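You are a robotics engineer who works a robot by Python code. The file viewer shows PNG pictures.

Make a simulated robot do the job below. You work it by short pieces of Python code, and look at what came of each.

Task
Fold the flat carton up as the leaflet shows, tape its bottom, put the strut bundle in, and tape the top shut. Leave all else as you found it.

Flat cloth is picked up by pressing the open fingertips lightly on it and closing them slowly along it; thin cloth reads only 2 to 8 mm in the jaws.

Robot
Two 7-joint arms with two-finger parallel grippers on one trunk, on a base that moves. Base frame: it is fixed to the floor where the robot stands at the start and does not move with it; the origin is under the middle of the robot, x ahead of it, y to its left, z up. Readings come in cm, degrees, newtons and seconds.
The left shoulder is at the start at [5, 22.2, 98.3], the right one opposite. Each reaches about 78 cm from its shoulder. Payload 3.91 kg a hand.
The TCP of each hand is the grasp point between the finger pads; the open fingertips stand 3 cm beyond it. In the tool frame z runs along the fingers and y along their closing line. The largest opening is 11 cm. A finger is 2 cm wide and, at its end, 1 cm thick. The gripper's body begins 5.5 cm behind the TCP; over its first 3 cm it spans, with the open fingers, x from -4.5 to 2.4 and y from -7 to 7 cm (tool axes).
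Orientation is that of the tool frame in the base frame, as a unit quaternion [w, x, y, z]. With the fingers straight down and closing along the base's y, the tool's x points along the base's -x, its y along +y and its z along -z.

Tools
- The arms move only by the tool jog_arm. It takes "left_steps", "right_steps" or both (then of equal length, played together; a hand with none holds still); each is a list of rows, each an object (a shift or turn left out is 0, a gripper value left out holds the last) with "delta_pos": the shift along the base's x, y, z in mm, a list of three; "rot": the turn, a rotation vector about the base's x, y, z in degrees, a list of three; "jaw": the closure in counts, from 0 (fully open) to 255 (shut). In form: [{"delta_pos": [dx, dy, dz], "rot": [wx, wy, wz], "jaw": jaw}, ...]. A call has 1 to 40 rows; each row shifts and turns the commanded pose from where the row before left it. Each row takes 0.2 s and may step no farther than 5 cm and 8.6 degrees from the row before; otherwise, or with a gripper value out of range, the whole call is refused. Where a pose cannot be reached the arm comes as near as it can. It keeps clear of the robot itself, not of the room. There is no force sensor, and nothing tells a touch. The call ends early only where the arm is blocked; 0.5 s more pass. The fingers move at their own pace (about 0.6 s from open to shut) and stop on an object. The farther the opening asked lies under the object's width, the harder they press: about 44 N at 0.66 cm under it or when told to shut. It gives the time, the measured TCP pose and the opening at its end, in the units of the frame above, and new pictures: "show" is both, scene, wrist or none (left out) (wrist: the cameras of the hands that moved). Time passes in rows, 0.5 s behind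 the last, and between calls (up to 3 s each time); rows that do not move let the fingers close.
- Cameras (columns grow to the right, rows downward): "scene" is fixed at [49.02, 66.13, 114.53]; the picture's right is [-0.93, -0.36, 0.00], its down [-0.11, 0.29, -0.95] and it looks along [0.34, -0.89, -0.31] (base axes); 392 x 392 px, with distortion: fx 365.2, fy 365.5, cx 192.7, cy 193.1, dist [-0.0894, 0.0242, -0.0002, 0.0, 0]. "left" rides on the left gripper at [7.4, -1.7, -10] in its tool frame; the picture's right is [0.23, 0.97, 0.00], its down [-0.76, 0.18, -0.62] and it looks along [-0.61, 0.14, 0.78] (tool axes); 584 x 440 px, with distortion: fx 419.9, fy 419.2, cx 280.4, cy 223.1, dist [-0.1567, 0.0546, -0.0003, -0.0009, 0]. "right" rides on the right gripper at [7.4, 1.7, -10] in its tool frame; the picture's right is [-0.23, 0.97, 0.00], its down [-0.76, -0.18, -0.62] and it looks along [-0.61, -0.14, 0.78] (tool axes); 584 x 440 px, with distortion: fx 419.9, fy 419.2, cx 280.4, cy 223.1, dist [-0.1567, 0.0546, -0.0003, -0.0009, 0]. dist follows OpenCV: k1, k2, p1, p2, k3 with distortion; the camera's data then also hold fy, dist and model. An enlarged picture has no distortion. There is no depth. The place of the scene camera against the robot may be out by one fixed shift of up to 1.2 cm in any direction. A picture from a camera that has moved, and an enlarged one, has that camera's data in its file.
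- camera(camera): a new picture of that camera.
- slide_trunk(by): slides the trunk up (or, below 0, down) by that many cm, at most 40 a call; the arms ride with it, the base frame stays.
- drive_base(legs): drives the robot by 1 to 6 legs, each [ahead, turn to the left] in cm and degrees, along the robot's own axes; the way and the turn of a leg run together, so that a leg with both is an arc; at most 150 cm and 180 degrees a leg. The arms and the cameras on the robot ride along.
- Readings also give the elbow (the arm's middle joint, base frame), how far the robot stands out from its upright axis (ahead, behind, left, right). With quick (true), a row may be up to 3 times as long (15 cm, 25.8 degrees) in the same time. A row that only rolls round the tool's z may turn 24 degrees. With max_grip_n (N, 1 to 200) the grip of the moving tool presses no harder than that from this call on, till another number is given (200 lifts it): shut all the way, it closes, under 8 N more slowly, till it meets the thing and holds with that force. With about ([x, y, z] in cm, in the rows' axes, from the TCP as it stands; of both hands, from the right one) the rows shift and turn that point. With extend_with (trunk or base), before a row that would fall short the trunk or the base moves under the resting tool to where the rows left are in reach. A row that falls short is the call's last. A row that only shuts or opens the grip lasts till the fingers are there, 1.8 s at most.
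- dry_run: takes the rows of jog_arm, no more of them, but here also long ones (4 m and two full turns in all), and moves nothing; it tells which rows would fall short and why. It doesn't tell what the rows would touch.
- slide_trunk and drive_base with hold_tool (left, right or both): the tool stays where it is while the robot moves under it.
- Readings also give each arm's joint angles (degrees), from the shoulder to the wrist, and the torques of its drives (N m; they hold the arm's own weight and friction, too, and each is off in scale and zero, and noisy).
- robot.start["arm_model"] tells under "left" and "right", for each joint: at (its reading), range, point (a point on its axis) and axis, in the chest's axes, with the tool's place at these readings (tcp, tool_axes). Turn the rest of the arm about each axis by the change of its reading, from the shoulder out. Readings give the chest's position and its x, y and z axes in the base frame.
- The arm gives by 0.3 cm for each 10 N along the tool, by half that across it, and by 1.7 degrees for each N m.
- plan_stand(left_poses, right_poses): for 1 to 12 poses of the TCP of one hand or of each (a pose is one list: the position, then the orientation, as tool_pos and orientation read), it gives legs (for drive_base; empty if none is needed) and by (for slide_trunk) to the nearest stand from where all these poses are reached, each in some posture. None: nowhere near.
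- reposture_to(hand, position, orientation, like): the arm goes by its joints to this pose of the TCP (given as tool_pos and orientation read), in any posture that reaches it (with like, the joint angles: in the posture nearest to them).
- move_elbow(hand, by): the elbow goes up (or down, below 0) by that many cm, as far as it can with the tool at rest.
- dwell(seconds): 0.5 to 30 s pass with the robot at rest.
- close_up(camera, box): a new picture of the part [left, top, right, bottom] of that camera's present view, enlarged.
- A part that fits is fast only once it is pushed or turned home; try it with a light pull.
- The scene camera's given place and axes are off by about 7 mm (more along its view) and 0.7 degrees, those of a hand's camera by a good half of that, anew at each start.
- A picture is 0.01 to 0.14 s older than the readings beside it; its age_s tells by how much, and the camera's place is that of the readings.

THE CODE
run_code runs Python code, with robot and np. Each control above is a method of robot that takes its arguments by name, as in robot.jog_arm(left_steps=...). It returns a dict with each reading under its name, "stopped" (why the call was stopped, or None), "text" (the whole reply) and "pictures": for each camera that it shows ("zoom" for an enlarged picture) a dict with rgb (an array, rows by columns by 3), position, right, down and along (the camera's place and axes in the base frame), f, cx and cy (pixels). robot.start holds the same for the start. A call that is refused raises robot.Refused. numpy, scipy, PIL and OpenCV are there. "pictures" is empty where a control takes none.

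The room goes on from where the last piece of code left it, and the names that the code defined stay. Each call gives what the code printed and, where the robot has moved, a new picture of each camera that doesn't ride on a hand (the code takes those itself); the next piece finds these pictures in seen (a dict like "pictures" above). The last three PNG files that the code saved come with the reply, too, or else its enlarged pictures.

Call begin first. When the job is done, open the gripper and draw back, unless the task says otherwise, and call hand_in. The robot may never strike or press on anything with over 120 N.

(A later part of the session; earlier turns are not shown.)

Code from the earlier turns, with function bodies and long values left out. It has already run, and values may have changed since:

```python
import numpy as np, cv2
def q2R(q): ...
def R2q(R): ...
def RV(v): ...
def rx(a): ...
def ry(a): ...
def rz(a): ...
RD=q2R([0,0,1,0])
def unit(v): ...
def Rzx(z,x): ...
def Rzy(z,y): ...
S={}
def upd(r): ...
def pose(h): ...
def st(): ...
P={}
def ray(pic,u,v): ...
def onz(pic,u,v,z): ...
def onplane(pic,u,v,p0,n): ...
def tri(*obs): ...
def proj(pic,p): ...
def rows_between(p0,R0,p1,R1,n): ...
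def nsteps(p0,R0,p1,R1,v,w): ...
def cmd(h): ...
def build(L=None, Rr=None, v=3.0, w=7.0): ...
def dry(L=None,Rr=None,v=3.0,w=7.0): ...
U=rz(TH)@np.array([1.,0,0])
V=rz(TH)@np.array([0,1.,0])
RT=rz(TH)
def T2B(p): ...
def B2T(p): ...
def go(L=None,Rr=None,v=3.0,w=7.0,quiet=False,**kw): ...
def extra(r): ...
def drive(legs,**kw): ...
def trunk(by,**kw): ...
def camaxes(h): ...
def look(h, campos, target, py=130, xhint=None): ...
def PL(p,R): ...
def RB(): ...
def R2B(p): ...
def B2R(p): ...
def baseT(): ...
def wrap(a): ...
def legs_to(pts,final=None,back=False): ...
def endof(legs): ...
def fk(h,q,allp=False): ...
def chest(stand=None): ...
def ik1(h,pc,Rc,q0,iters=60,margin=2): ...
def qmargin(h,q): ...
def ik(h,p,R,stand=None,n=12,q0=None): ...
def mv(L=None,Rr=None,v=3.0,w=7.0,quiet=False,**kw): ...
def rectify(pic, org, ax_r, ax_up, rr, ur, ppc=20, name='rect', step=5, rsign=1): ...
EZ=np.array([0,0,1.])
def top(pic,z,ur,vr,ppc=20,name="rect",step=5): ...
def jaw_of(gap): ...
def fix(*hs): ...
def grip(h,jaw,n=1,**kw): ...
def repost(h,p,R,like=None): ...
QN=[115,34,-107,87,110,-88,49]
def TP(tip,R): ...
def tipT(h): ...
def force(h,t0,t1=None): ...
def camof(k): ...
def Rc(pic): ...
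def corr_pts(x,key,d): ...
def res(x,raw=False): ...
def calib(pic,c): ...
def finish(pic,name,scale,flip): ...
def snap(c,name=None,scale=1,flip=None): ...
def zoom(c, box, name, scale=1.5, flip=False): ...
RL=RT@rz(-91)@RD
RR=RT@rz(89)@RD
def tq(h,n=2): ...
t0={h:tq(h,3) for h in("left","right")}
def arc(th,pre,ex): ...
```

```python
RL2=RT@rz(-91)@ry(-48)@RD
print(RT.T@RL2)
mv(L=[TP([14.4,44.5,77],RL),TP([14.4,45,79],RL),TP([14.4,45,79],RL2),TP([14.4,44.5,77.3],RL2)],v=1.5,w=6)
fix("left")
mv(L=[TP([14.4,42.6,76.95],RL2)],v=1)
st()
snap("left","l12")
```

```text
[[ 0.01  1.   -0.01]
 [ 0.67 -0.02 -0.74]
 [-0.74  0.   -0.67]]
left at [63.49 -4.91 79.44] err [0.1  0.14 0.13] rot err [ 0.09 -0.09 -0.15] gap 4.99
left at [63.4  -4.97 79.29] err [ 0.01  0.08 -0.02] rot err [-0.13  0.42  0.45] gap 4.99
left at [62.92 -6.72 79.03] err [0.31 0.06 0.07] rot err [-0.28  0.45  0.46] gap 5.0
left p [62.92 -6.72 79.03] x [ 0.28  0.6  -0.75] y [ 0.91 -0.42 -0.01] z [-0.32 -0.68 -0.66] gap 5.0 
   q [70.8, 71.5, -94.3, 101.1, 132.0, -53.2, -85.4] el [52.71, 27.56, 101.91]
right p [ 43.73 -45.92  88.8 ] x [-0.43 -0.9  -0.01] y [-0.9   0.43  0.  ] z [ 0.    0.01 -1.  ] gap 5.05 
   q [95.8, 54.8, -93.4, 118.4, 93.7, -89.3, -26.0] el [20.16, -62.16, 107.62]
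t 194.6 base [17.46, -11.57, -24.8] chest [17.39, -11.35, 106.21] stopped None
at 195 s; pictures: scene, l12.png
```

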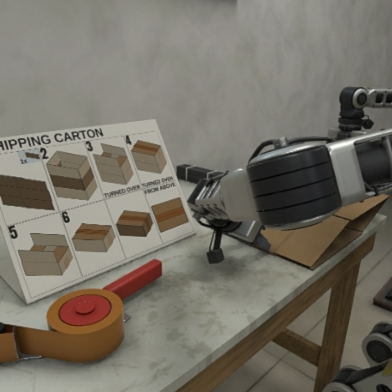

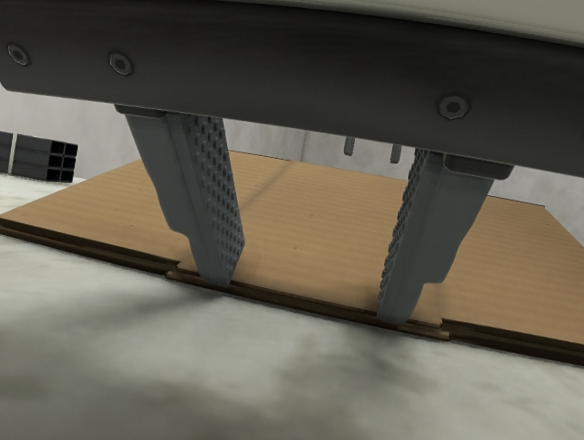

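```python
z=zoom("scene",[230,170,392,290],"a",2)
snap("right","r17")
mv(L=[TP([14.4,46,79.5],RL2)],v=1)
snap("left","l12")
s1=snap("scene")
rectify(s1,T2B([0.3,0,0]),V,EZ,(50,-5),(72,95),14,"b",step=5)
```

```text
left at [64.01 -3.6  81.57] err [0.   0.09 0.06] rot err [-0.13  0.3   0.6 ] gap 4.99
at 196 s; pictures: scene, r17.png, l12.png, b.png
```

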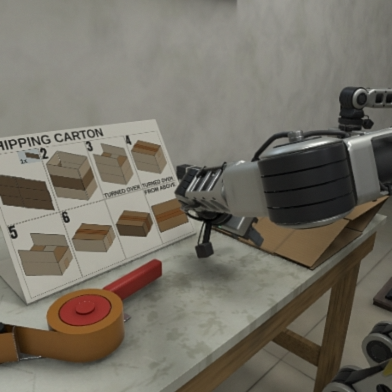

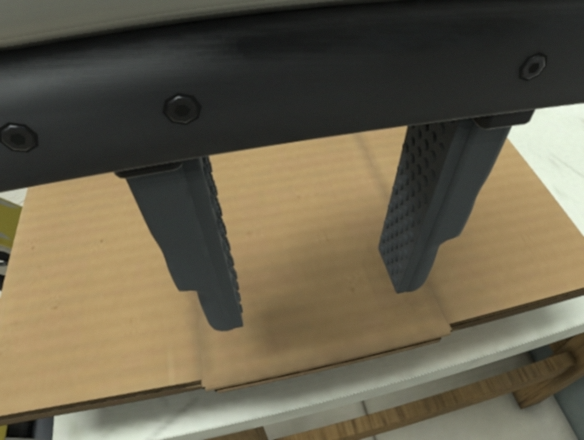

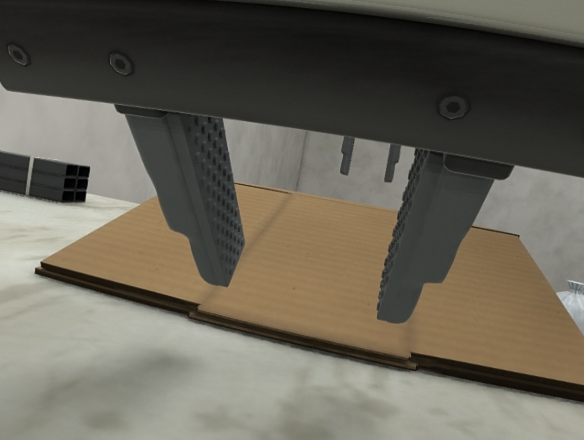

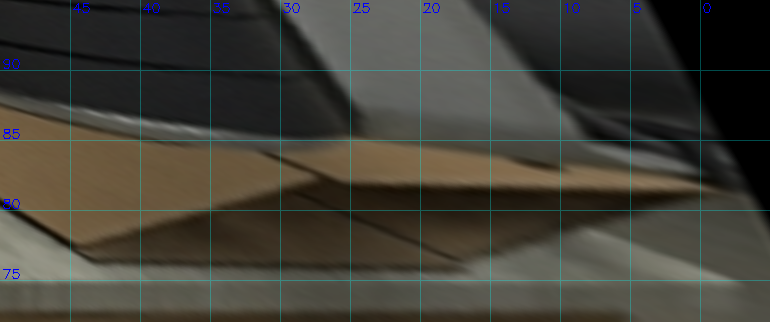

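```python
l=P["l12"];r_=P["r17"]
print("left fold bottom",B2T(onz(l,189,319,76.0)),B2T(onz(l,416,371,76.0)), "far flap",B2T(onz(l,34,274,76.0)))
for z_ in (81,81.5,82): print("right fold",z_,B2T(onz(r_,205,388,z_)),B2T(onz(r_,450,335,z_)))
print(tri((l,291,192),(r_,357,132)))
print(B2T(tri((s1,312,268),(l,584,398))[0]))
```

```text
left fold bottom [19.59 42.69 76.  ] [ 9.21 42.76 76.  ] far flap [28.78 42.25 76.  ]
right fold 81 [ 8.54  0.55 81.  ] [19.41  0.19 81.  ]
right fold 81.5 [ 8.62  0.38 81.5 ] [19.18  0.04 81.5 ]
right fold 82 [ 8.7   0.22 82.  ] [18.95 -0.12 82.  ]
(array([ 55.32, -37.19,  81.8 ]), [0.81, 0.81])
[ 1.16 41.61 75.71]
at 196 s; pictures: none, as the robot has not moved
```

```python
def arc(th,pre=0.4,ex=0.3):
    vh=np.interp(th,[50,90,120,135],[16.65,15.6,14.7,14.2]); a=np.radians(th)
    if th<=90: return [13.9,vh-1-17.8*np.cos(a)+pre,73.75+17.8*np.sin(a)+ex]
    return [13.9,vh-1-15.35*np.cos(a)+pre,76.2+15.35*np.sin(a)+ex]
mv(L=[TP([14.4,45.5,77.3],RL2),TP([14.4,45,76.9],RL2)],Rr=[TP([13.9,-3.5,86],RR),TP([13.9,-3,79.3],RR)],v=1.5)
fix("left","right")
mv(L=[TP([14.4,42.7,76.88],RL2)],Rr=[TP([13.9,-1.6,79.3],RR)],v=0.6)
t0={h:tq(h,2) for h in("left","right")}
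for th,pre in ((18,0.4),(25,0.6),(35,0.6),(45,0.5),(57,0.5),(68,0.5),(80,0.4)):
    go(Rr=[TP(arc(th,pre),RR)],quiet=True,v=0.7)
    Fl,Fr=force("left",t0["left"]),force("right",t0["right"])
    print(th,np.array(arc(th,pre)),tipT("left"),tipT("right"),"F",Fl,Fr)
    if Fr[1]<-30: break
snap("left","l12");snap("right","r17")
```

```text
left at [63.77 -4.58 78.81] err [ 0.17  0.02 -0.1 ] rot err [-0.18  0.39  0.57] gap 4.99
right at [ 42.22 -50.25  81.92] err [-0.21 -0.1  -0.38] rot err [ 0.22 -0.13 -0.02] gap 5.05
left at [63.49 -4.73 79.12] err [-0.11 -0.13  0.21] rot err [ 0.03  0.   -0.18] gap 4.99
right at [ 42.31 -50.05  82.35] err [-0.12  0.1   0.05] rot err [ 0.41 -0.01 -0.02] gap 5.05
left at [62.59 -6.58 79.12] err [-0.06  0.11  0.23] rot err [ 0.03  0.   -0.18] gap 4.99
right at [ 43.03 -48.82  82.37] err [0.02 0.06 0.07] rot err [ 0.28 -0.23  0.14] gap 5.05
18 [13.9  -0.88 79.55] [14.35 42.84 76.91] [13.99 -1.03 79.76] F [-1.85  4.1   1.13] [-0.56 -7.57  1.66]
25 [13.9   0.12 81.57] [14.34 42.89 77.08] [13.95 -0.2  81.91] F [-3.51  7.36  2.57] [ 0.29 -8.6   2.14]
35 [13.9   1.67 84.26] [14.37 43.   77.04] [13.92  1.59 84.6 ] F [-1.74  7.04  0.88] [ -2.68 -12.1    4.72]
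45 [13.9   3.56 86.64] [14.39 42.97 77.06] [13.84  3.5  86.96] F [-3.17  8.65  3.51] [-2.21 -8.12  1.84]
57 [13.9   6.27 88.98] [14.45 42.98 77.19] [13.78  6.36 89.3 ] F [-4.42  8.43  6.1 ] [-2.43 -7.56  0.92]
68 [13.9   9.01 90.55] [14.36 42.91 77.24] [13.97  9.2  90.86] F [-2.    5.77  5.18] [-1.75 -5.09 -2.47]
80 [13.9  12.17 91.58] [14.34 42.86 77.26] [13.89 12.33 91.8 ] F [-1.74  3.97  3.13] [-0.81 -1.53 -4.11]
at 210 s; pictures: scene, l12.png, r17.png
```

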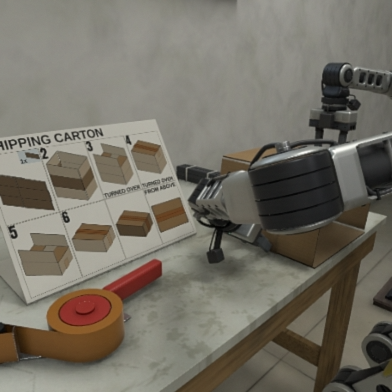

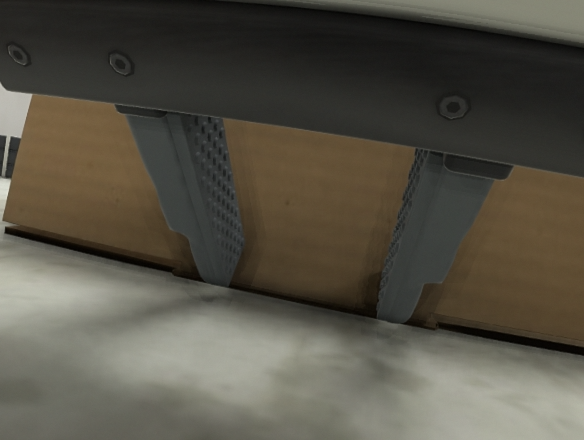

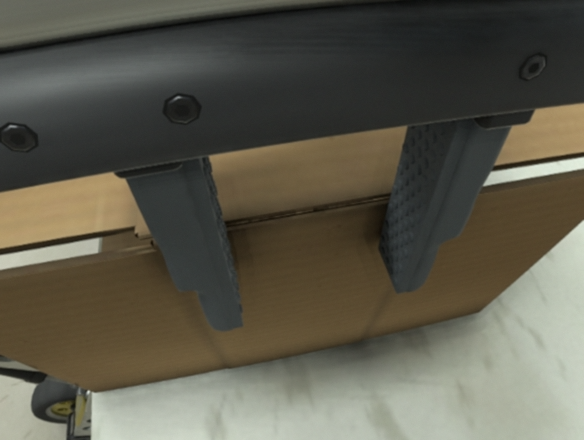

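```python
for th,pre in ((90,0.3),(99,0.3),(108,0.3),(117,0.3)):
    go(Rr=[TP(arc(th,pre,0.0),RR)],quiet=True,v=0.7)
    Fl,Fr=force("left",t0["left"]),force("right",t0["right"])
    print(th,np.array(arc(th,pre)),tipT("left"),tipT("right"),"F",Fl,Fr)
    if Fl[1]>12: break
snap("left","l12");snap("right","r17")
z=zoom("scene",[200,110,392,290],"a",2)
```

```text
90 [13.9  14.9  91.85] [14.37 42.75 77.17] [13.97 15.05 91.72] F [0.44 2.2  0.88] [-1.23 -4.27 -5.18]
99 [13.9  17.03 91.66] [14.35 42.77 77.01] [13.92 17.19 91.51] F [-1.73  2.59  0.59] [-2.12 -4.12 -2.77]
108 [13.9 19.1 91.1] [14.35 42.79 76.99] [13.9 19.3 91. ] F [-1.16  2.34 -0.07] [-2.27 -0.53 -3.51]
117 [13.9  21.06 90.18] [14.5  42.7  77.03] [13.94 21.09 90.27] F [-1.07  4.39 -0.56] [-1.8  -5.99 -3.01]
at 215 s; pictures: scene, l12.png, r17.png, a.png
```

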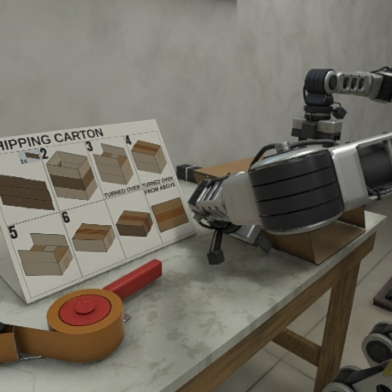

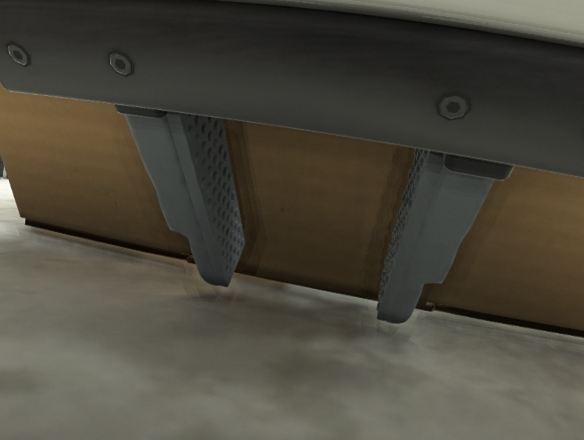

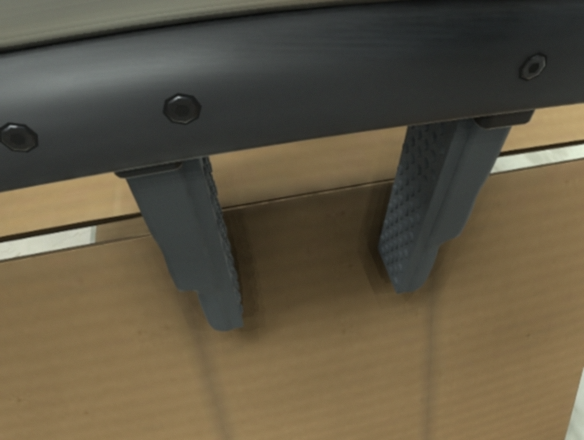

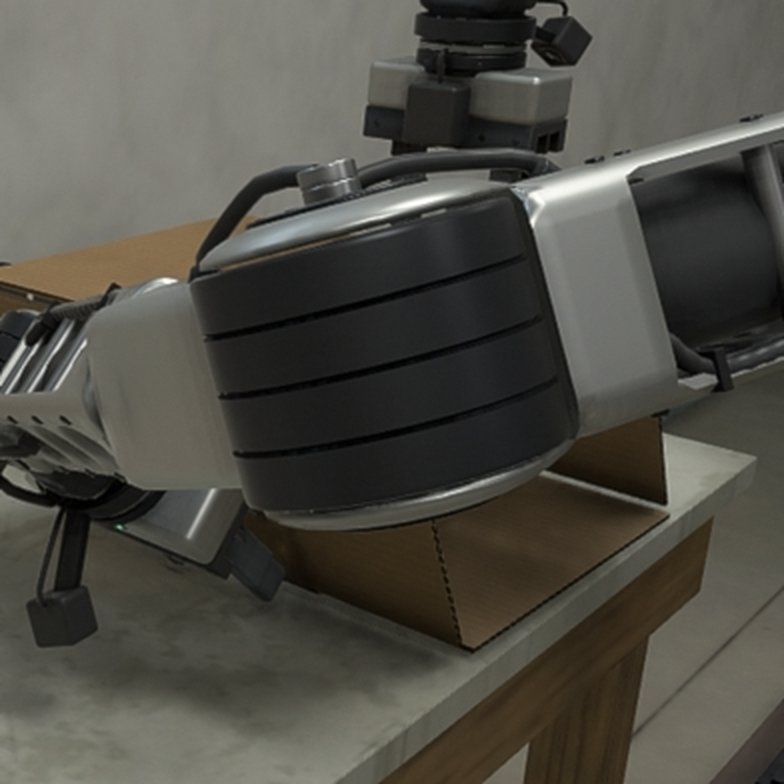

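```python
a=P["a"]
for uv in [(468,648),(435,520),(668,515),(664,500),(662,420)]:
    print(uv,B2T(onplane(a,*uv,T2B([0.3,0,0]),U)))
print(B2T(onz(a,468,650,76)))
for th in (108,99,90,80,70,60):
    go(Rr=[TP(arc(th,0,0.0),RR)],quiet=True,v=0.8)
    Fl,Fr=force("left",t0["left"]),force("right",t0["right"])
    print(th,tipT("right"),"F",Fl,Fr)
mv(L=[TP([14.4,46,78],RL2),TP([10,52,88],RL2),(T2B([5,50,105]),RT@rz(-45)@ry(-10)@RD)],Rr=[TP([13.9,4,90],RR),TP([13.9,0,98],RR),(T2B([5,0,108]),RT@rz(45)@ry(-10)@RD)])
s1=snap("scene")
rectify(s1,T2B([0.3,0,0]),V,EZ,(50,-5),(72,100),14,"b",step=5)
```

```text
(468, 648) [ 0.3  41.51 76.86]
(435, 520) [ 0.3  46.91 85.76]
(668, 515) [ 0.3  14.32 75.64]
(664, 500) [ 0.3  15.58 77.07]
(662, 420) [ 0.3  18.44 83.23]
[ 0.85 40.22 76.  ]
108 [13.96 19.   91.  ] F [-0.36 -1.72 -1.37] [-0.57  0.76 -5.8 ]
99 [14.   16.89 91.59] F [ 0.04 -0.93 -1.  ] [-1.7  -0.23 -4.38]
90 [13.96 14.66 91.78] F [-0.04  0.07 -0.93] [-2.24  0.04 -4.18]
80 [14.03 12.09 91.49] F [ 0.14 -1.24 -0.98] [-2.72 -1.71 -1.53]
70 [14.01  9.32 90.54] F [ 0.3  -0.43 -0.93] [-1.43 -0.2  -3.43]
60 [13.91  6.73 89.33] F [-0.55  0.52 -0.16] [-1.91 -2.1  -1.07]
left at [ 55.98   1.82 105.34] err [-0.15  0.01  0.34] rot err [ 0.06 -0.23 -0.07] gap 4.99
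right at [ 35.65 -43.54 108.35] err [0.09 0.22 0.35] rot err [-0.16 -0.18 -0.02] gap 5.04
at 226 s; pictures: scene, b.png
```

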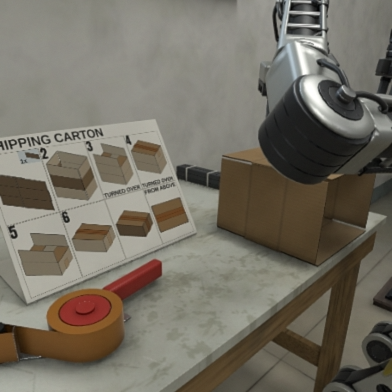

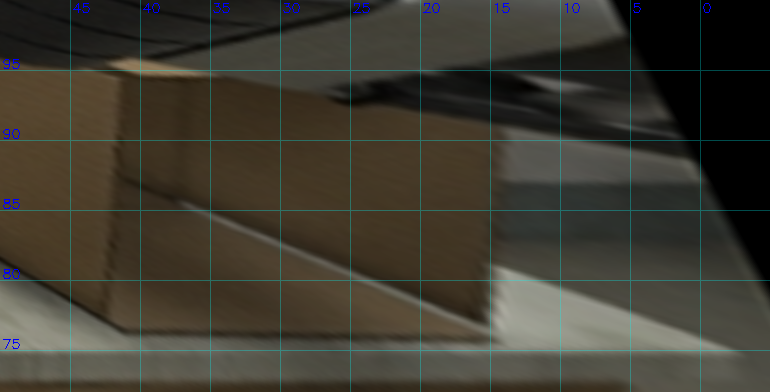

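```python
drive(legs_to([(-56,27,True),(-41,27)]))
def Rp(pitch,yaw=0): return RT@rz(yaw)@ry(-(90-pitch))@RD
for zc in (106,112,118):
  print("chest",zc)
  for h,v_ in (("left",42),("right",15.4)):
    q=QN
    for (u_,z_,pt) in ((-5,86,5),(3.5,85.3,5),(4,95,25),(6,102,50),(10,103.5,75),(15,101,95)):
        so=ik(h,T2B([u_,v_,z_]),Rp(pt),(*baseT(),zc),n=1,q0=q)
        if so: q=so[0][1]; print("  ",h,u_,pt,round(so[0][0]),q.round(),B2T(so[0][2]).round())
        else: print("  ",h,u_,pt,None)
```

```text
base 4.85 -0.26 -24.3 table [-40.89  27.01] 0.0 stopped None 
chest 106
   left -5 5 2 [  73.   39. -131.  142.  -37. -113.  112.] [-13.  67.  98.]
   left 3.5 5 15 [  79.   41. -126.  129.  -27.  -96.  117.] [-13.  67. 101.]
   left 4 25 4 [ 101.   48. -109.  140.   21.  -85.  101.] [-15.  70. 109.]
   left 6 50 23 [115.  46. -97. 121.  72. -81.  77.] [-16.  69. 115.]
   left 10 75 25 [115.  34. -96.  89.  98. -90.  55.] [-13.  64. 117.]
   left 15 95 12 [ 108.   17.  -98.   50.  108. -103.   34.] [ -8.  56. 115.]
   right -5 5 2 [  64.   35. -120.  139.  -39. -113.  102.] [-14. -11.  94.]
   right 3.5 5 17 [  69.   37. -114.  127.  -29.  -97.  108.] [-13. -12.  96.]
   right 4 25 7 [ 85.  41. -93. 137.  19. -95.  94.] [-12. -13. 104.]
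   right 6 50 20 [ 98.  38. -77. 119.  65. -95.  76.] [-12. -12. 110.]
   right 10 75 13 [ 101.   28.  -76.   87.   86. -102.   58.] [ -9.  -8. 112.]
   right 15 95 5 [ 101.   11.  -79.   47.   92. -110.   37.] [ -7.   1. 112.]
chest 112
   left -5 5 2 [  68.   34. -137.  131.  -40. -113.  120.] [-13.  65. 101.]
   left 3.5 5 16 [  74.   35. -131.  119.  -31.  -97.  125.] [-12.  65. 104.]
   left 4 25 7 [  96.   45. -119.  137.    9.  -85.  109.] [-14.  69. 113.]
   left 6 50 20 [ 114.   45. -107.  124.   64.  -74.   84.] [-15.  69. 120.]
   left 10 75 35 [ 114.   35. -105.   94.   97.  -80.   57.] [-13.  65. 122.]
   left 15 95 21 [ 106.   19. -105.   56.  111.  -94.   35.] [ -8.  57. 119.]
   right -5 5 2 [  62.   31. -128.  128.  -41. -113.  113.] [-13.  -9.  98.]
   right 3.5 5 18 [  68.   32. -122.  117.  -32.  -97.  118.] [-12. -10. 101.]
   right 4 25 10 [  84.   40. -106.  134.    9.  -91.  103.] [-12. -13. 109.]
   right 6 50 22 [ 99.  40. -90. 122.  59. -86.  83.] [-12. -13. 116.]
   right 10 75 24 [101.  31. -87.  92.  87. -91.  61.] [-10.  -9. 117.]
   right 15 95 14 [  98.   15.  -89.   53.   98. -101.   39.] [ -7.  -1. 116.]
chest 118
   left -5 5 3 [  62.   30. -139.  118.  -40. -112.  127.] [-13.  63. 104.]
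   left 3.5 5 13 [  68.   30. -134.  107.  -33.  -97.  132.] [-12.  63. 107.]
   left 4 25 13 [  89.   41. -126.  131.   -1.  -84.  116.] [-12.  68. 117.]
   left 6 50 19 [ 110.   44. -115.  125.   53.  -69.   92.] [-14.  68. 125.]
   left 10 75 35 [ 112.   35. -112.   97.   94.  -71.   60.] [-12.  65. 127.]
   left 15 95 29 [ 102.   19. -111.   58.  112.  -86.   36.] [ -8.  57. 123.]
   right -5 5 2 [  60.   25. -135.  116.  -38. -113.  124.] [-13.  -6. 103.]
   right 3.5 5 17 [  65.   25. -130.  105.  -32.  -98.  128.] [-11.  -7. 105.]
   right 4 25 16 [  83.   36. -118.  128.    1.  -89.  113.] [-11. -11. 114.]
   right 6 50 21 [ 100.   39. -104.  123.   52.  -77.   91.] [-12. -12. 122.]
   right 10 75 36 [ 103.   32. -100.   95.   87.  -79.   64.] [-10.  -9. 124.]
   right 15 95 24 [  97.   16. -100.   56.  103.  -91.   39.] [ -7.  -1. 121.]
at 230 s; pictures: scene
```

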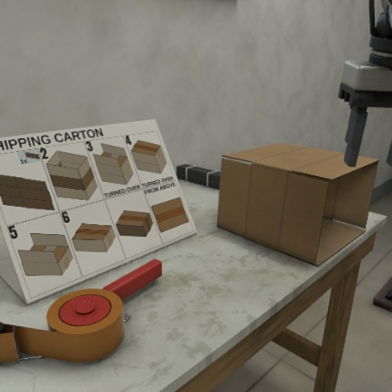

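```python
trunk(116-S["chest position"][2])
R10=Rp(10)
mv(L=[(T2B([-3,44,108]),Rp(70)),(T2B([-6,42,96]),Rp(35)),(T2B([-5,42,86.8]),R10)],Rr=[(T2B([-3,10,108]),Rp(70)),(T2B([-6,15,96]),Rp(35)),(T2B([-5,15.4,86.8]),R10)])
fix("left","right")
st()
l=snap("left","l13");r_=snap("right","r18")
```

```text
chest [4.83, -0.06, 116.16] stopped None 
DRY: left hand would fall short: row 10, 11, 12, 13, 14, 15, 16 (row 10: joint 4 at its end (1 is at the shoulder); short by 2.1 cm and 6.0 degrees; another posture of the arm reaches the last pose; with extend_with the robot looks for a place from which the rows are in reach)
right hand would fall short: row 10, 11, 12, 13, 14, 15, 16 (row 10: joint 4 at its end (1 is at the shoulder); short by 2.1 cm and 6.0 degrees; another posture of the arm reaches the last pose; with extend_with the robot looks for a place from which the rows are in reach)
Traceback (most recent call last):
  File "code60", line 4, in <module>
    mv(L=[(T2B([-3,44,108]),Rp(70)),(T2B([-6,42,96]),Rp(35)),(T2B([-5,42,86.8]),R10)],Rr=[(T2B([-3,10,108]),Rp(70)),(T2B([-6,15,96]),Rp(35)),(T2B([-5,15.4,86.8]),R10)])
    ~~^^^^^^^^^^^^^^^^^^^^^^^^^^^^^^^^^^^^^^^^^^^^^^^^^^^^^^^^^^^^^^^^^^^^^^^^^^^^^^^^^^^^^^^^^^^^^^^^^^^^^^^^^^^^^^^^^^^^^^^^^^^^^^^^^^^^^^^^^^^^^^^^^^^^^^^^^^^^^^^^^^
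  File "code21", line 11, in mv
    print("DRY:",r["text"]); raise RuntimeError("dry run failed")
                             ^^^^^^^^^^^^^^^^^^^^^^^^^^^^^^^^^^^^
RuntimeError: dry run failed
at 232 s; pictures: scene
```

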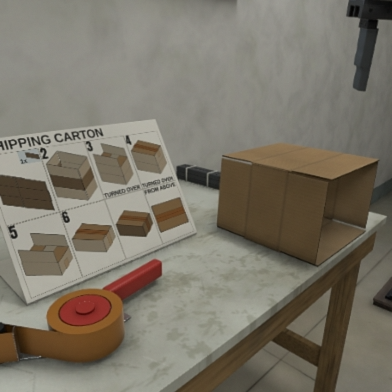

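```python
drive([[-4,0]])
mv(L=[(T2B([-4,44,105]),Rp(75)),(T2B([-5,42,88]),Rp(55)),(T2B([-5,42,86.8]),R10)],Rr=[(T2B([-4,10,105]),Rp(75)),(T2B([-5,15,88]),Rp(55)),(T2B([-5,15.4,86.8]),R10)])
fix("left","right")
st()
l=snap("left","l13");r_=snap("right","r18")
```

```text
base 0.85 1.63 -24.4 table [-45.31  27.08] -0.09999999999999787 stopped None 
left at [43.69 -1.41 87.06] err [-0.04 -0.05  0.26] rot err [ 0.26 -0.01  0.09] gap 4.99
right at [ 32.68 -25.61  86.75] err [-0.1  -0.   -0.05] rot err [0.04 0.02 0.39] gap 5.04
left at [43.79 -1.33 86.69] err [ 0.06  0.03 -0.11] rot err [-0.27 -0.15  0.15] gap 4.99
right at [ 32.91 -25.42  86.92] err [0.13 0.19 0.12] rot err [ 0.05 -0.04 -0.38] gap 5.04
left p [43.79 -1.33 86.69] x [-0.16  0.07 -0.99] y [ 0.41  0.91 -0.  ] z [ 0.9  -0.4  -0.17] gap 4.99 
   q [50.4, 43.8, -110.6, 122.3, -42.5, -90.6, 109.9] el [38.36, 30.32, 101.02]
right p [ 32.91 -25.42  86.92] x [-0.16  0.07 -0.98] y [0.42 0.91 0.  ] z [ 0.89 -0.41 -0.17] gap 5.04 
   q [61.0, 33.0, -121.6, 120.6, -33.6, -100.2, 115.2] el [10.56, -43.46, 102.34]
t 237.9 base [0.83, 1.64, -24.4] chest [1.04, 1.65, 116.05] stopped None
at 238 s; pictures: scene, l13.png, r18.png
```

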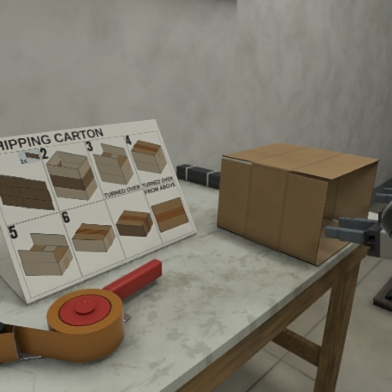

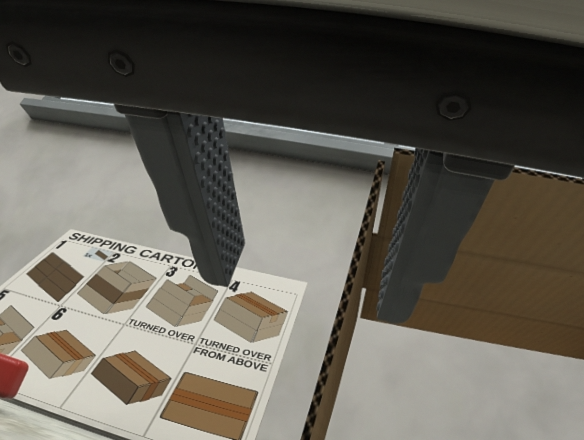

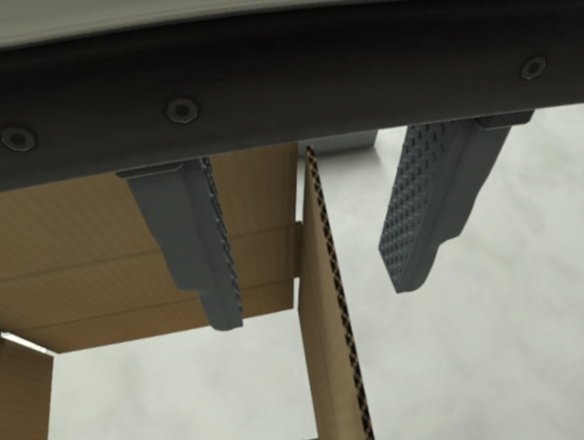

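```python
for nm,pic,uvs,u_ in (("L",l,[(381,161),(307,435)],0.7),("R",r_,[(310,148),(367,435)],0.0)):
    for uv in uvs: print(nm,B2T(onplane(pic,*uv,T2B([u_,0,0]),U)))
s1=snap("scene",None)
print(B2T(tri((l,381,161),(s1,331,180))[0]), B2T(onz(s1,316.5,264.5,76)),B2T(onz(s1,217.5,226,76)))
print("far top corners",B2T(onz(l,361,319,93.9)),B2T(onz(r_,293,309,93.9)),B2T(onz(r_,56,353,93.9)), "near top L",B2T(onz(l,395,150,93.9)))
print("creases",B2T(onz(l,374,234,93.8)),B2T(onz(l,362,289,93.8)),B2T(onz(r_,299,222,93.8)),B2T(onz(r_,297,277,93.8)))
```

```text
L [ 0.7  40.05 93.89]
L [ 0.7  40.84 81.28]
R [ 0.   13.81 93.53]
R [ 0.   14.7  81.24]
[ 0.62 39.91 94.17] [ 0.9  40.22 76.  ] [28.7  39.98 76.  ]
far top corners [28.04 38.98 93.9 ] [27.66 13.84 93.9 ] [27.52 38.81 93.9 ] near top L [-0.29 39.5  93.9 ]
creases [ 8.22 39.63 93.8 ] [18.64 39.6  93.8 ] [ 7.83 13.97 93.8 ] [17.81 13.76 93.8 ]
at 238 s; pictures: none, as the robot has not moved
```

```python
def shear(h,th,u_=4.0):
    vh={"left":41.2,"right":15.0}[h]; a=np.radians(th)
    return (T2B([u_,vh-9.1*np.cos(a),76.2+9.1*np.sin(a)]),RT@rx(90-th)@RT.T@R10)
mv(L=[shear("left",86.2,-4),shear("left",86.2,4.3)],Rr=[shear("right",86.2,-4),shear("right",86.2,3.8)],v=1.5)
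fix("left","right")
r=upd(robot.jog_arm(left_steps=[{"jaw":255}],right_steps=[{"jaw":255}])); print(S["left_finger_gap"],S["right_finger_gap"])
ths=[92,98,104,110,116,122.5]
mv(L=[shear("left",t,4.3) for t in ths],Rr=[shear("right",t,3.8) for t in ths],v=0.6,w=3.5)
s1=snap("scene","a",2);l=snap("left","l13");r_=snap("right","r18")
```

```text
left at [51.68 -6.51 85.2 ] err [ 0.05 -0.04 -0.08] rot err [-0.22 -0.01 -0.03] gap 4.99
right at [ 40.57 -30.08  85.38] err [0.18 0.06 0.1 ] rot err [-0.11 -0.17 -0.4 ] gap 5.04
left at [51.59 -6.5  85.34] err [-0.04 -0.03  0.06] rot err [-0.31  0.02 -0.1 ] gap 4.99
right at [ 40.34 -30.19  85.34] err [-0.05 -0.05  0.06] rot err [-0.13 -0.13  0.37] gap 5.04
0.27 0.27
left at [54.05 -1.34 83.91] err [0.16 0.12 0.04] rot err [ 0.15  0.22 -0.15] gap 0.27
right at [ 42.59 -25.13  84.11] err [-0.06  0.01  0.24] rot err [-0.04  0.02 -0.05] gap 0.27
at 244 s; pictures: scene, a.png, l13.png, r18.png
```

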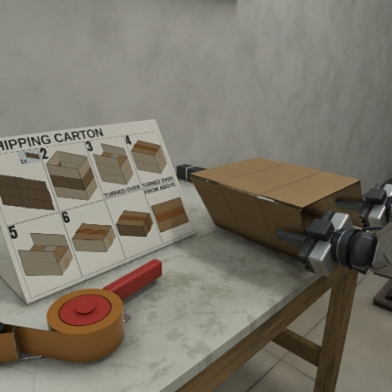

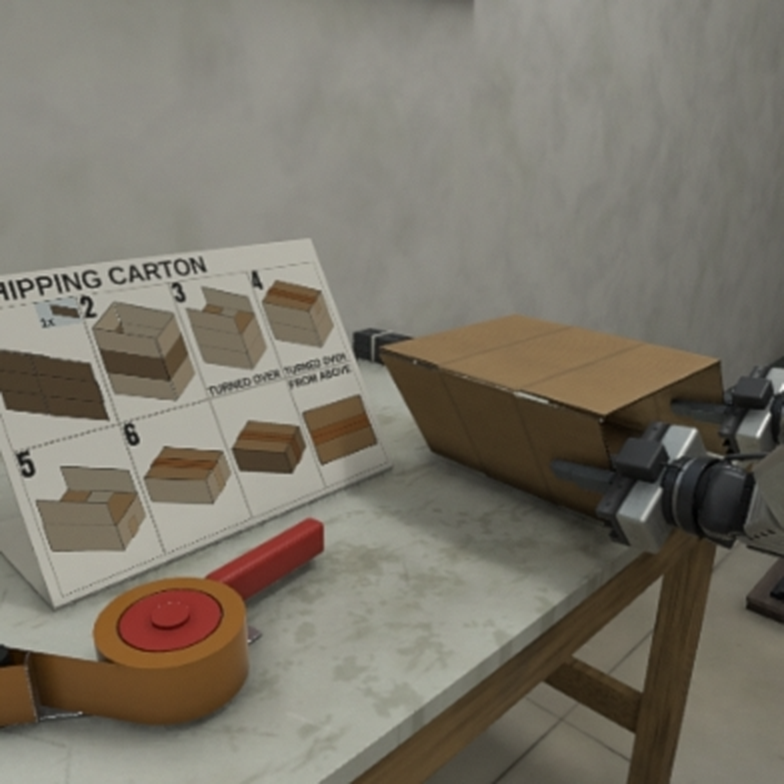

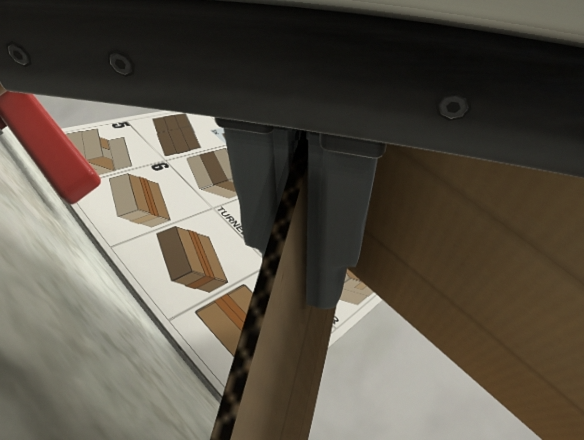

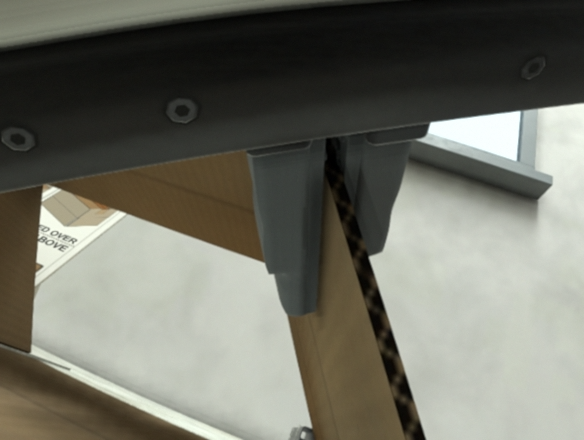

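```python
ths=[116,110,104,98,93,90]
mv(L=[shear("left",t,4.3) for t in ths],Rr=[shear("right",t,3.8) for t in ths],v=0.8,w=4)
r=upd(robot.jog_arm(left_steps=[{"jaw":jaw_of(4)}]*4,right_steps=[{"jaw":jaw_of(4)}]*4))
upd(robot.dwell(seconds=2))
mv(L=[shear("left",90,-5)],Rr=[shear("right",90,-5)],v=1.5)
l=snap("left","l13");r_=snap("right","r18")
```

```text
left at [51.88 -5.9  85.27] err [ 0.01  0.02 -0.03] rot err [0.14 0.18 0.11] gap 0.27
right at [ 40.61 -29.75  85.23] err [-0.03 -0.16 -0.07] rot err [-0.05 -0.2  -0.11] gap 0.27
left at [43.58 -2.06 85.5 ] err [0.18 0.03 0.2 ] rot err [0.12 0.09 0.13] gap 3.96
right at [ 32.55 -26.06  85.12] err [-0.07 -0.09 -0.18] rot err [-0.06 -0.03  0.3 ] gap 3.98
at 252 s; pictures: scene, l13.png, r18.png
```

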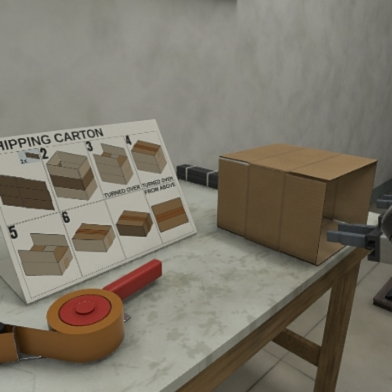

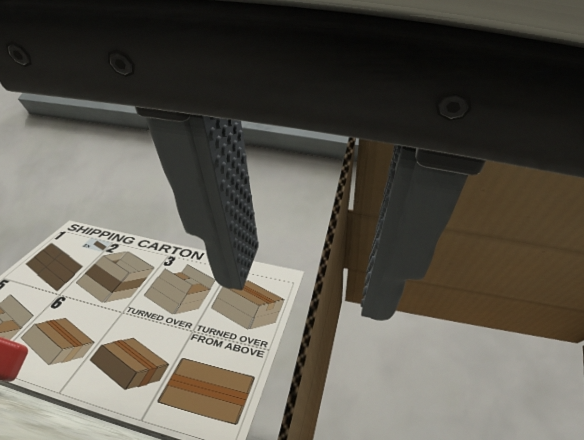

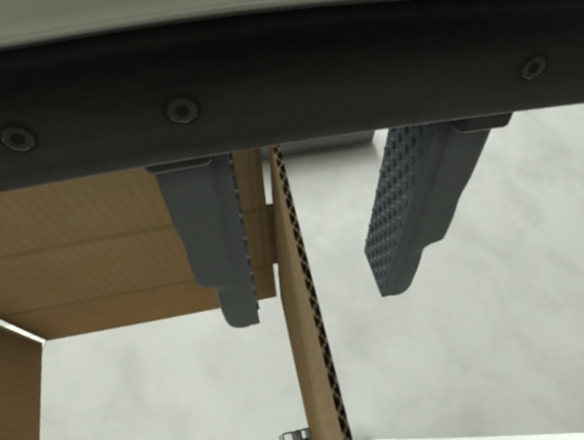

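```python
def lean(pic,uvs,u_):
    a,b=[B2T(onplane(pic,*uv,T2B([u_,0,0]),U)) for uv in uvs]
    print(a,b,"theta",90+np.degrees(np.arctan2(a[1]-b[1],a[2]-b[2])))
lean(l,[(353,140),(283,435)],0.7); lean(r_,[(277,149),(346,435)],0.0)
```

```text
[ 0.7  40.77 93.64] [ 0.7 40.9 79.9] theta 89.47036540995049
[-0.   14.74 92.25] [-0.   14.8  79.73] theta 89.68924613415427
at 252 s; pictures: none, as the robot has not moved
```

```python
mv(L=[(T2B([4.3,40.85,85.2]),R10)],Rr=[(T2B([3.8,14.8,85.2]),R10)],v=1.5)
fix("left","right")
r=upd(robot.jog_arm(left_steps=[{"jaw":255}],right_steps=[{"jaw":255}])); print(S["left_finger_gap"],S["right_finger_gap"])
dl=np.array([0.25,13.025,0])
def both(M,pitch):
    d=ry(pitch-10)@dl
    return (T2B(np.array(M)+d),Rp(pitch)),(T2B(np.array(M)-d),Rp(pitch))
path=[((4,27,89),10),((4,25.5,95),25),((6,25,102),50),((10,25,103.8),75),((14,25,103),100)]
W_=[both(*p_) for p_ in path]
mv(L=[w_[0] for w_ in W_],Rr=[w_[1] for w_ in W_],v=1.2,w=4)
fix("left","right")
st()
s1=snap("scene","a",2)
```

```text
left at [51.9  -6.2  85.23] err [0.17 0.04 0.03] rot err [0.21 0.16 0.03] gap 3.96
right at [ 40.62 -29.72  85.25] err [0.07 0.05 0.05] rot err [-0.06 -0.03  0.3 ] gap 3.98
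left at [51.75 -6.32 85.16] err [ 0.02 -0.08 -0.04] rot err [-0.25 -0.07  0.13] gap 3.96
right at [ 40.53 -29.87  85.07] err [-0.02 -0.1  -0.13] rot err [ 0.01 -0.05  0.21] gap 3.98
0.27 0.28
left at [ 59.24 -12.65 102.67] err [-0.17  0.16 -0.08] rot err [ 0.01 -0.38  0.18] gap 0.27
right at [ 48.68 -36.74 103.06] err [-0.01 -0.19 -0.19] rot err [-0.33  0.28  0.  ] gap 0.28
left at [ 59.32 -12.65 102.75] err [-0.09  0.16  0.  ] rot err [-0.1  -0.35  0.19] gap 0.27
right at [ 48.52 -36.61 103.26] err [-0.17 -0.06  0.01] rot err [-0.16 -0.11  0.2 ] gap 0.28
left p [ 59.32 -12.65 102.75] x [-0.9   0.4   0.17] y [0.41 0.91 0.  ] z [-0.15  0.07 -0.99] gap 0.27 
   q [93.4, -2.3, -80.4, 18.1, 85.5, -105.2, 21.0] el [40.33, 4.75, 118.48]
right p [ 48.52 -36.61 103.26] x [-0.9   0.4   0.17] y [ 0.41  0.91 -0.  ] z [-0.16  0.07 -0.99] gap 0.28 
   q [95.0, 6.4, -88.3, 27.1, 93.7, -104.7, 21.3] el [22.97, -34.11, 119.14]
t 262.6 base [0.83, 1.64, -24.4] chest [1.14, 1.6, 116.59] stopped None
at 263 s; pictures: scene, a.png
```

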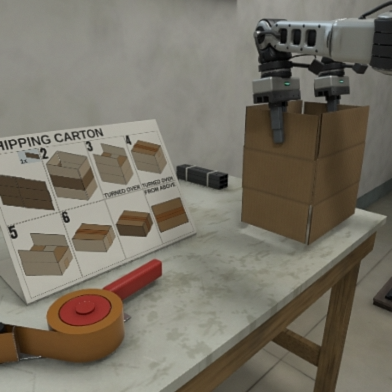

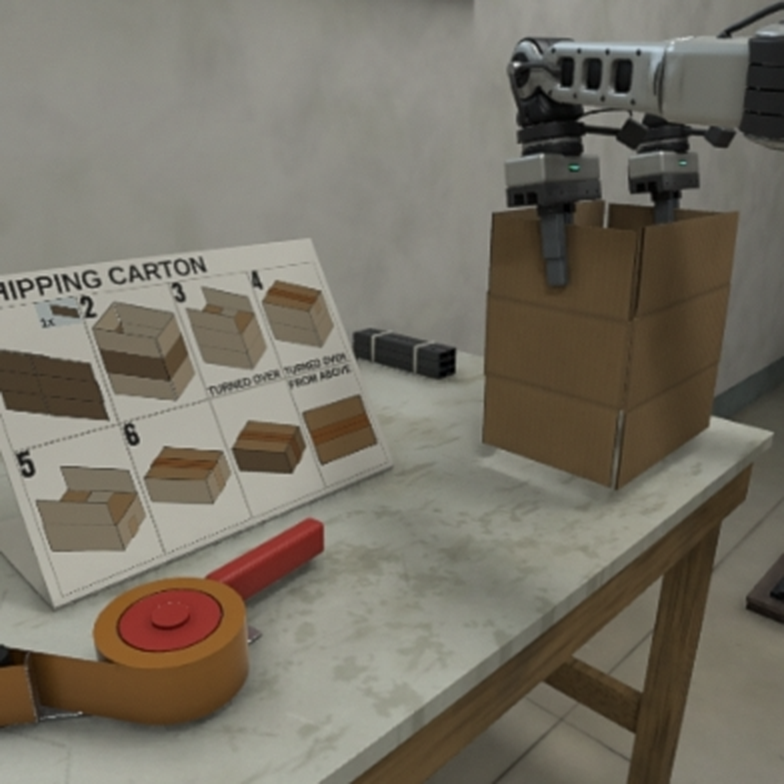

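```python
a,b=both((14,25,101),100); mv(L=[a],Rr=[b],v=0.8)
t0={h:tq(h,2) for h in("left","right")}
for z_ in (100.6,100.3,100.0,99.7,99.4):
    a,b=both((14,25,z_),100); go(L=[a],Rr=[b],quiet=True)
    Fl,Fr=force("left",t0["left"]),force("right",t0["right"])
    print(z_,pose("left")[0][2],pose("right")[0][2],Fl,Fr)
    if Fl[2]+Fr[2]>3: break
r=upd(robot.jog_arm(left_steps=[{"jaw":jaw_of(3)}]*4,right_steps=[{"jaw":jaw_of(3)}]*4))
a,b=both((13,25,110),90); mv(L=[a],Rr=[b],v=1.5)
s1=snap("scene","a",2)
```

```text
left at [ 59.24 -12.61 100.66] err [-0.17  0.2  -0.09] rot err [ 0.2  -0.54  0.04] gap 0.27
right at [ 48.43 -36.42 101.33] err [-0.26  0.13  0.08] rot err [-0.16 -0.11  0.2 ] gap 0.28
100.6 100.46 100.94 [-0.16  0.11  0.48] [-0.55 -1.69  1.55]
100.3 100.48 100.88 [ 0.44 -1.82  6.26] [-0.01 -1.42  2.5 ]
left at [ 58.56 -12.1  109.89] err [0.02 0.31 0.14] rot err [-0.27 -0.18  0.17] gap 3.08
right at [ 47.39 -36.12 110.39] err [-0.35 -0.    0.14] rot err [ 0.38  0.15 -0.19] gap 2.98
at 269 s; pictures: scene, a.png
```

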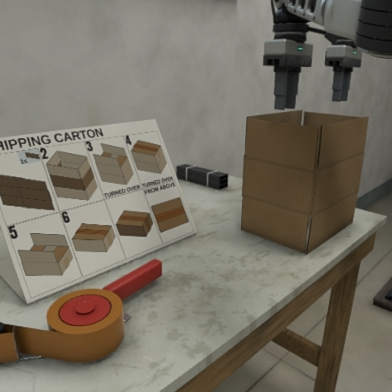

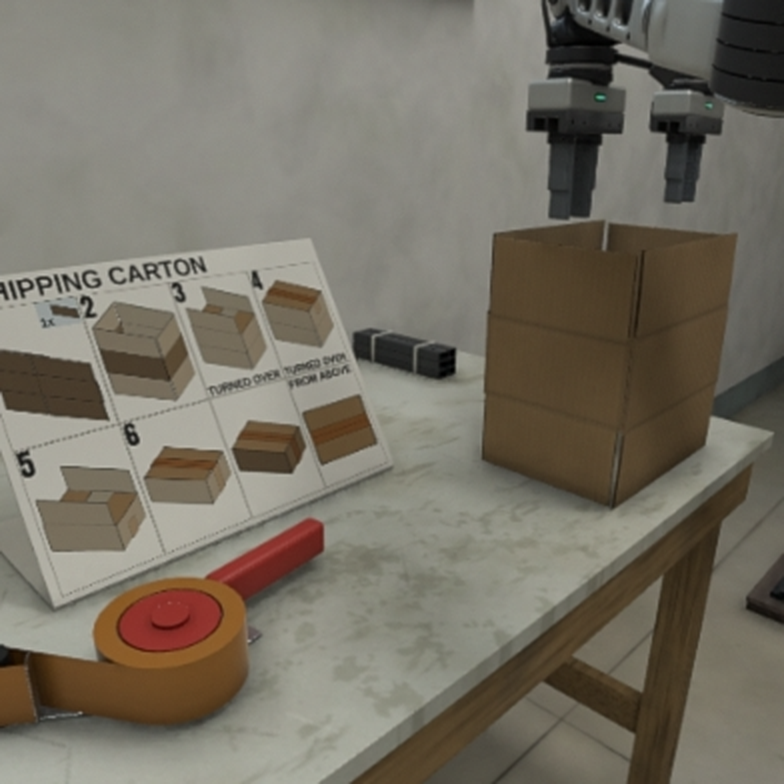

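```python
trunk(6)
mv(L=[(T2B([-8,37,122]),Rp(95),0)],Rr=[(T2B([-8,13,122]),Rp(95),0)])
drive([[12,0]])
l=snap("left","l14");r_=snap("right","r19")
st()
```

```text
chest [1.08, 1.55, 122.54] stopped None 
left at [ 39.05  -4.78 122.15] err [ 0.12 -0.09  0.15] rot err [ 0.01  0.16 -0.07] gap 10.95
right at [ 28.83 -26.74 121.98] err [-0.23 -0.18 -0.02] rot err [ 0.03 -0.32  0.14] gap 10.97
base 12.17 -3.31 -24.0 table [-32.96  27.24] 0.3000000000000007 stopped None 
left p [ 50.07  -9.6  122.08] x [-0.91  0.41  0.09] y [0.41 0.91 0.  ] z [-0.08  0.04 -1.  ] gap 10.95 
   q [115.0, 31.4, -85.9, 100.6, 119.7, -103.7, 73.8] el [53.14, 17.81, 134.04]
right p [ 40.06 -31.47 122.03] x [-0.91  0.4   0.09] y [0.4  0.91 0.01] z [-0.08  0.04 -1.  ] gap 10.97 
   q [116.6, 39.5, -87.8, 104.4, 119.9, -104.3, 69.1] el [20.23, -50.31, 133.44]
t 273.9 base [12.17, -3.31, -24.0] chest [12.05, -3.34, 122.8] stopped None
at 274 s; pictures: scene, l14.png, r19.png
```

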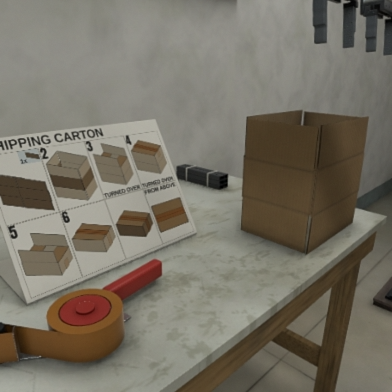

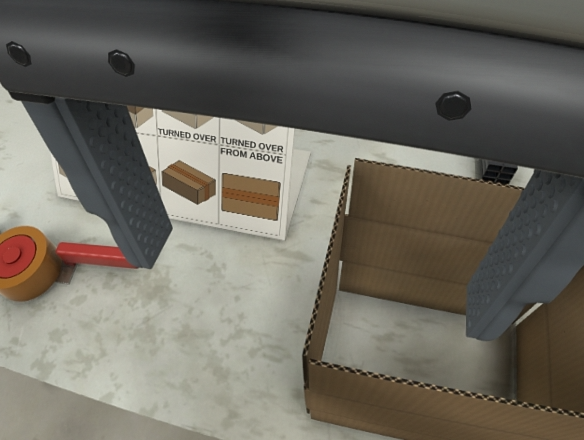

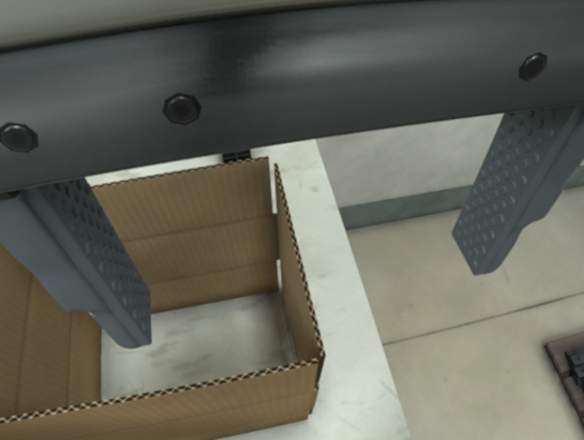

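```python
s1=snap("scene",None)
a=zoom("scene",[225,95,385,255],"a",2)
def T(p): return B2T(p)
for nm,pic,uv in [("L far flap left end",l,(355,160)),("left flap far",l,(350,166)),("left flap near",l,(305,352)),("near flap left",l,(308,361)),("far flap right",r_,(268,158)),("right flap far",r_,(277,165)),("right flap near",r_,(323,354)),("near flap right",r_,(318,362))]:
    print(nm,T(onz(pic,*uv,104.1)))
```

```text
L far flap left end [ 23.01  37.34 104.1 ]
left flap far [ 22.21  37.66 104.1 ]
left flap near [  5.29  37.74 104.1 ]
near flap left [  4.73  37.4  104.1 ]
far flap right [ 23.3  12.1 104.1]
right flap far [ 22.32  11.46 104.1 ]
right flap near [  5.42  11.5  104.1 ]
near flap right [  4.96  11.96 104.1 ]
at 274 s; pictures: a.png
```

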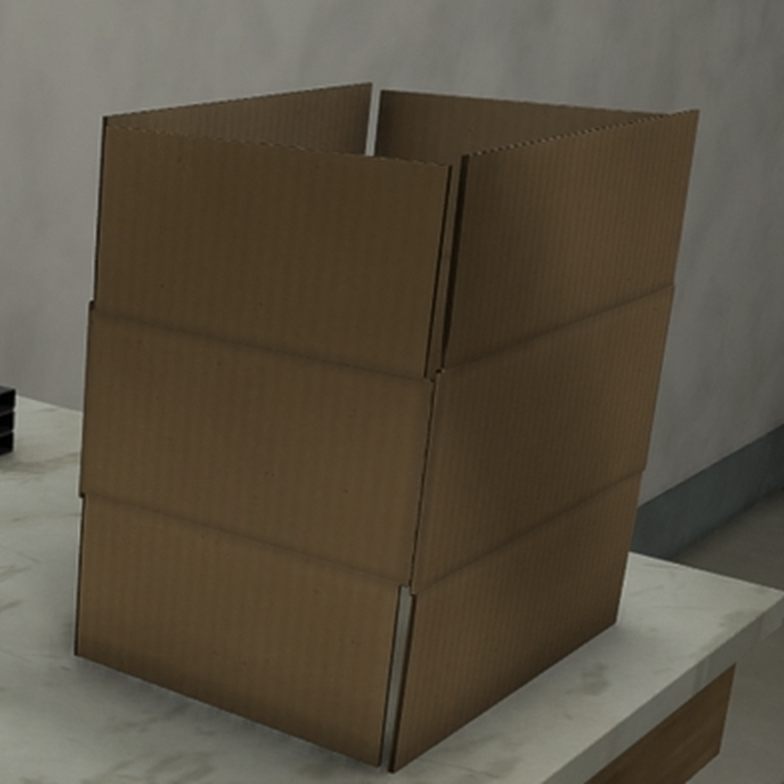

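```python
for nm,uv in [("minor top",(450,165)),("minor crease",(432,379)),("major crease",(441,371)),("low minor",(405,588)),("low major",(412,594)),("foot",(381,765)),("far crease",(93,304)),("far low",(82,494))]:
    print(nm,T(onplane(a,*uv,T2B([0,37.75,0]),V)))
BC=np.array([14.0,24.6]); ZH=94.9
def minor(h,phi,r=6.8,lean=15,ZH_=None,c=None):
    c=BC if c is None else c; zh=ZH if ZH_ is None else ZH_
    sg=1 if h=="left" else -1; a_=np.radians(phi)
    n=0.16+abs(np.cos(np.radians(phi+lean)))
    s_=r*np.sin(a_)-n*np.cos(a_); q_=r*np.cos(a_)+n*np.sin(a_)
    R=RT@rz(-90*sg)@ry(-lean)@RD
    return TP([c[0],c[1]+sg*(13.1-s_),zh+q_],R)
def up(pr,dz): return (pr[0]+[0,0,dz],)+tuple(pr[1:])
mv(L=[up(minor("left",-12),10)+(255,),minor("left",-12)],Rr=[up(minor("right",-12),10)+(255,),minor("right",-12)])
fix("left","right")
st()
l=snap("left","l15");r_=snap("right","r20")
```

```text
minor top [  5.18  37.75 103.82]
minor crease [ 4.87 37.75 94.78]
major crease [ 4.51 37.75 95.2 ]
low minor [ 4.97 37.75 85.14]
low major [ 4.62 37.75 84.96]
foot [ 5.13 37.75 76.3 ]
far crease [22.91 37.75 95.08]
far low [22.97 37.75 85.1 ]
left at [ 60.66 -10.03 104.37] err [0.02 0.04 0.16] rot err [0.16 0.17 0.14] gap 0.01
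right at [ 47.03 -39.89 103.98] err [-0.09  0.12 -0.23] rot err [0.07 0.12 0.19] gap 0.0
left at [ 60.64  -9.94 104.17] err [-0.    0.13 -0.04] rot err [0.16 0.17 0.14] gap 0.01
right at [ 47.13 -40.06 104.26] err [ 0.01 -0.05  0.05] rot err [0.13 0.04 0.03] gap 0.0
left p [ 60.64  -9.94 104.17] x [ 0.39  0.88 -0.26] y [ 0.91 -0.41 -0.  ] z [-0.11 -0.23 -0.97] gap 0.01 
   q [84.0, 41.7, -82.9, 95.4, 95.1, -81.6, -37.2] el [54.68, 22.15, 120.96]
right p [ 47.13 -40.06 104.26] x [-0.4  -0.88 -0.26] y [-0.91  0.41  0.  ] z [ 0.11  0.24 -0.97] gap 0.0 
   q [84.5, 49.5, -83.5, 96.1, 97.2, -81.8, -44.0] el [17.55, -53.71, 121.37]
t 278.6 base [12.22, -3.34, -24.0] chest [12.13, -3.47, 123.06] stopped None
at 279 s; pictures: scene, l15.png, r20.png
```

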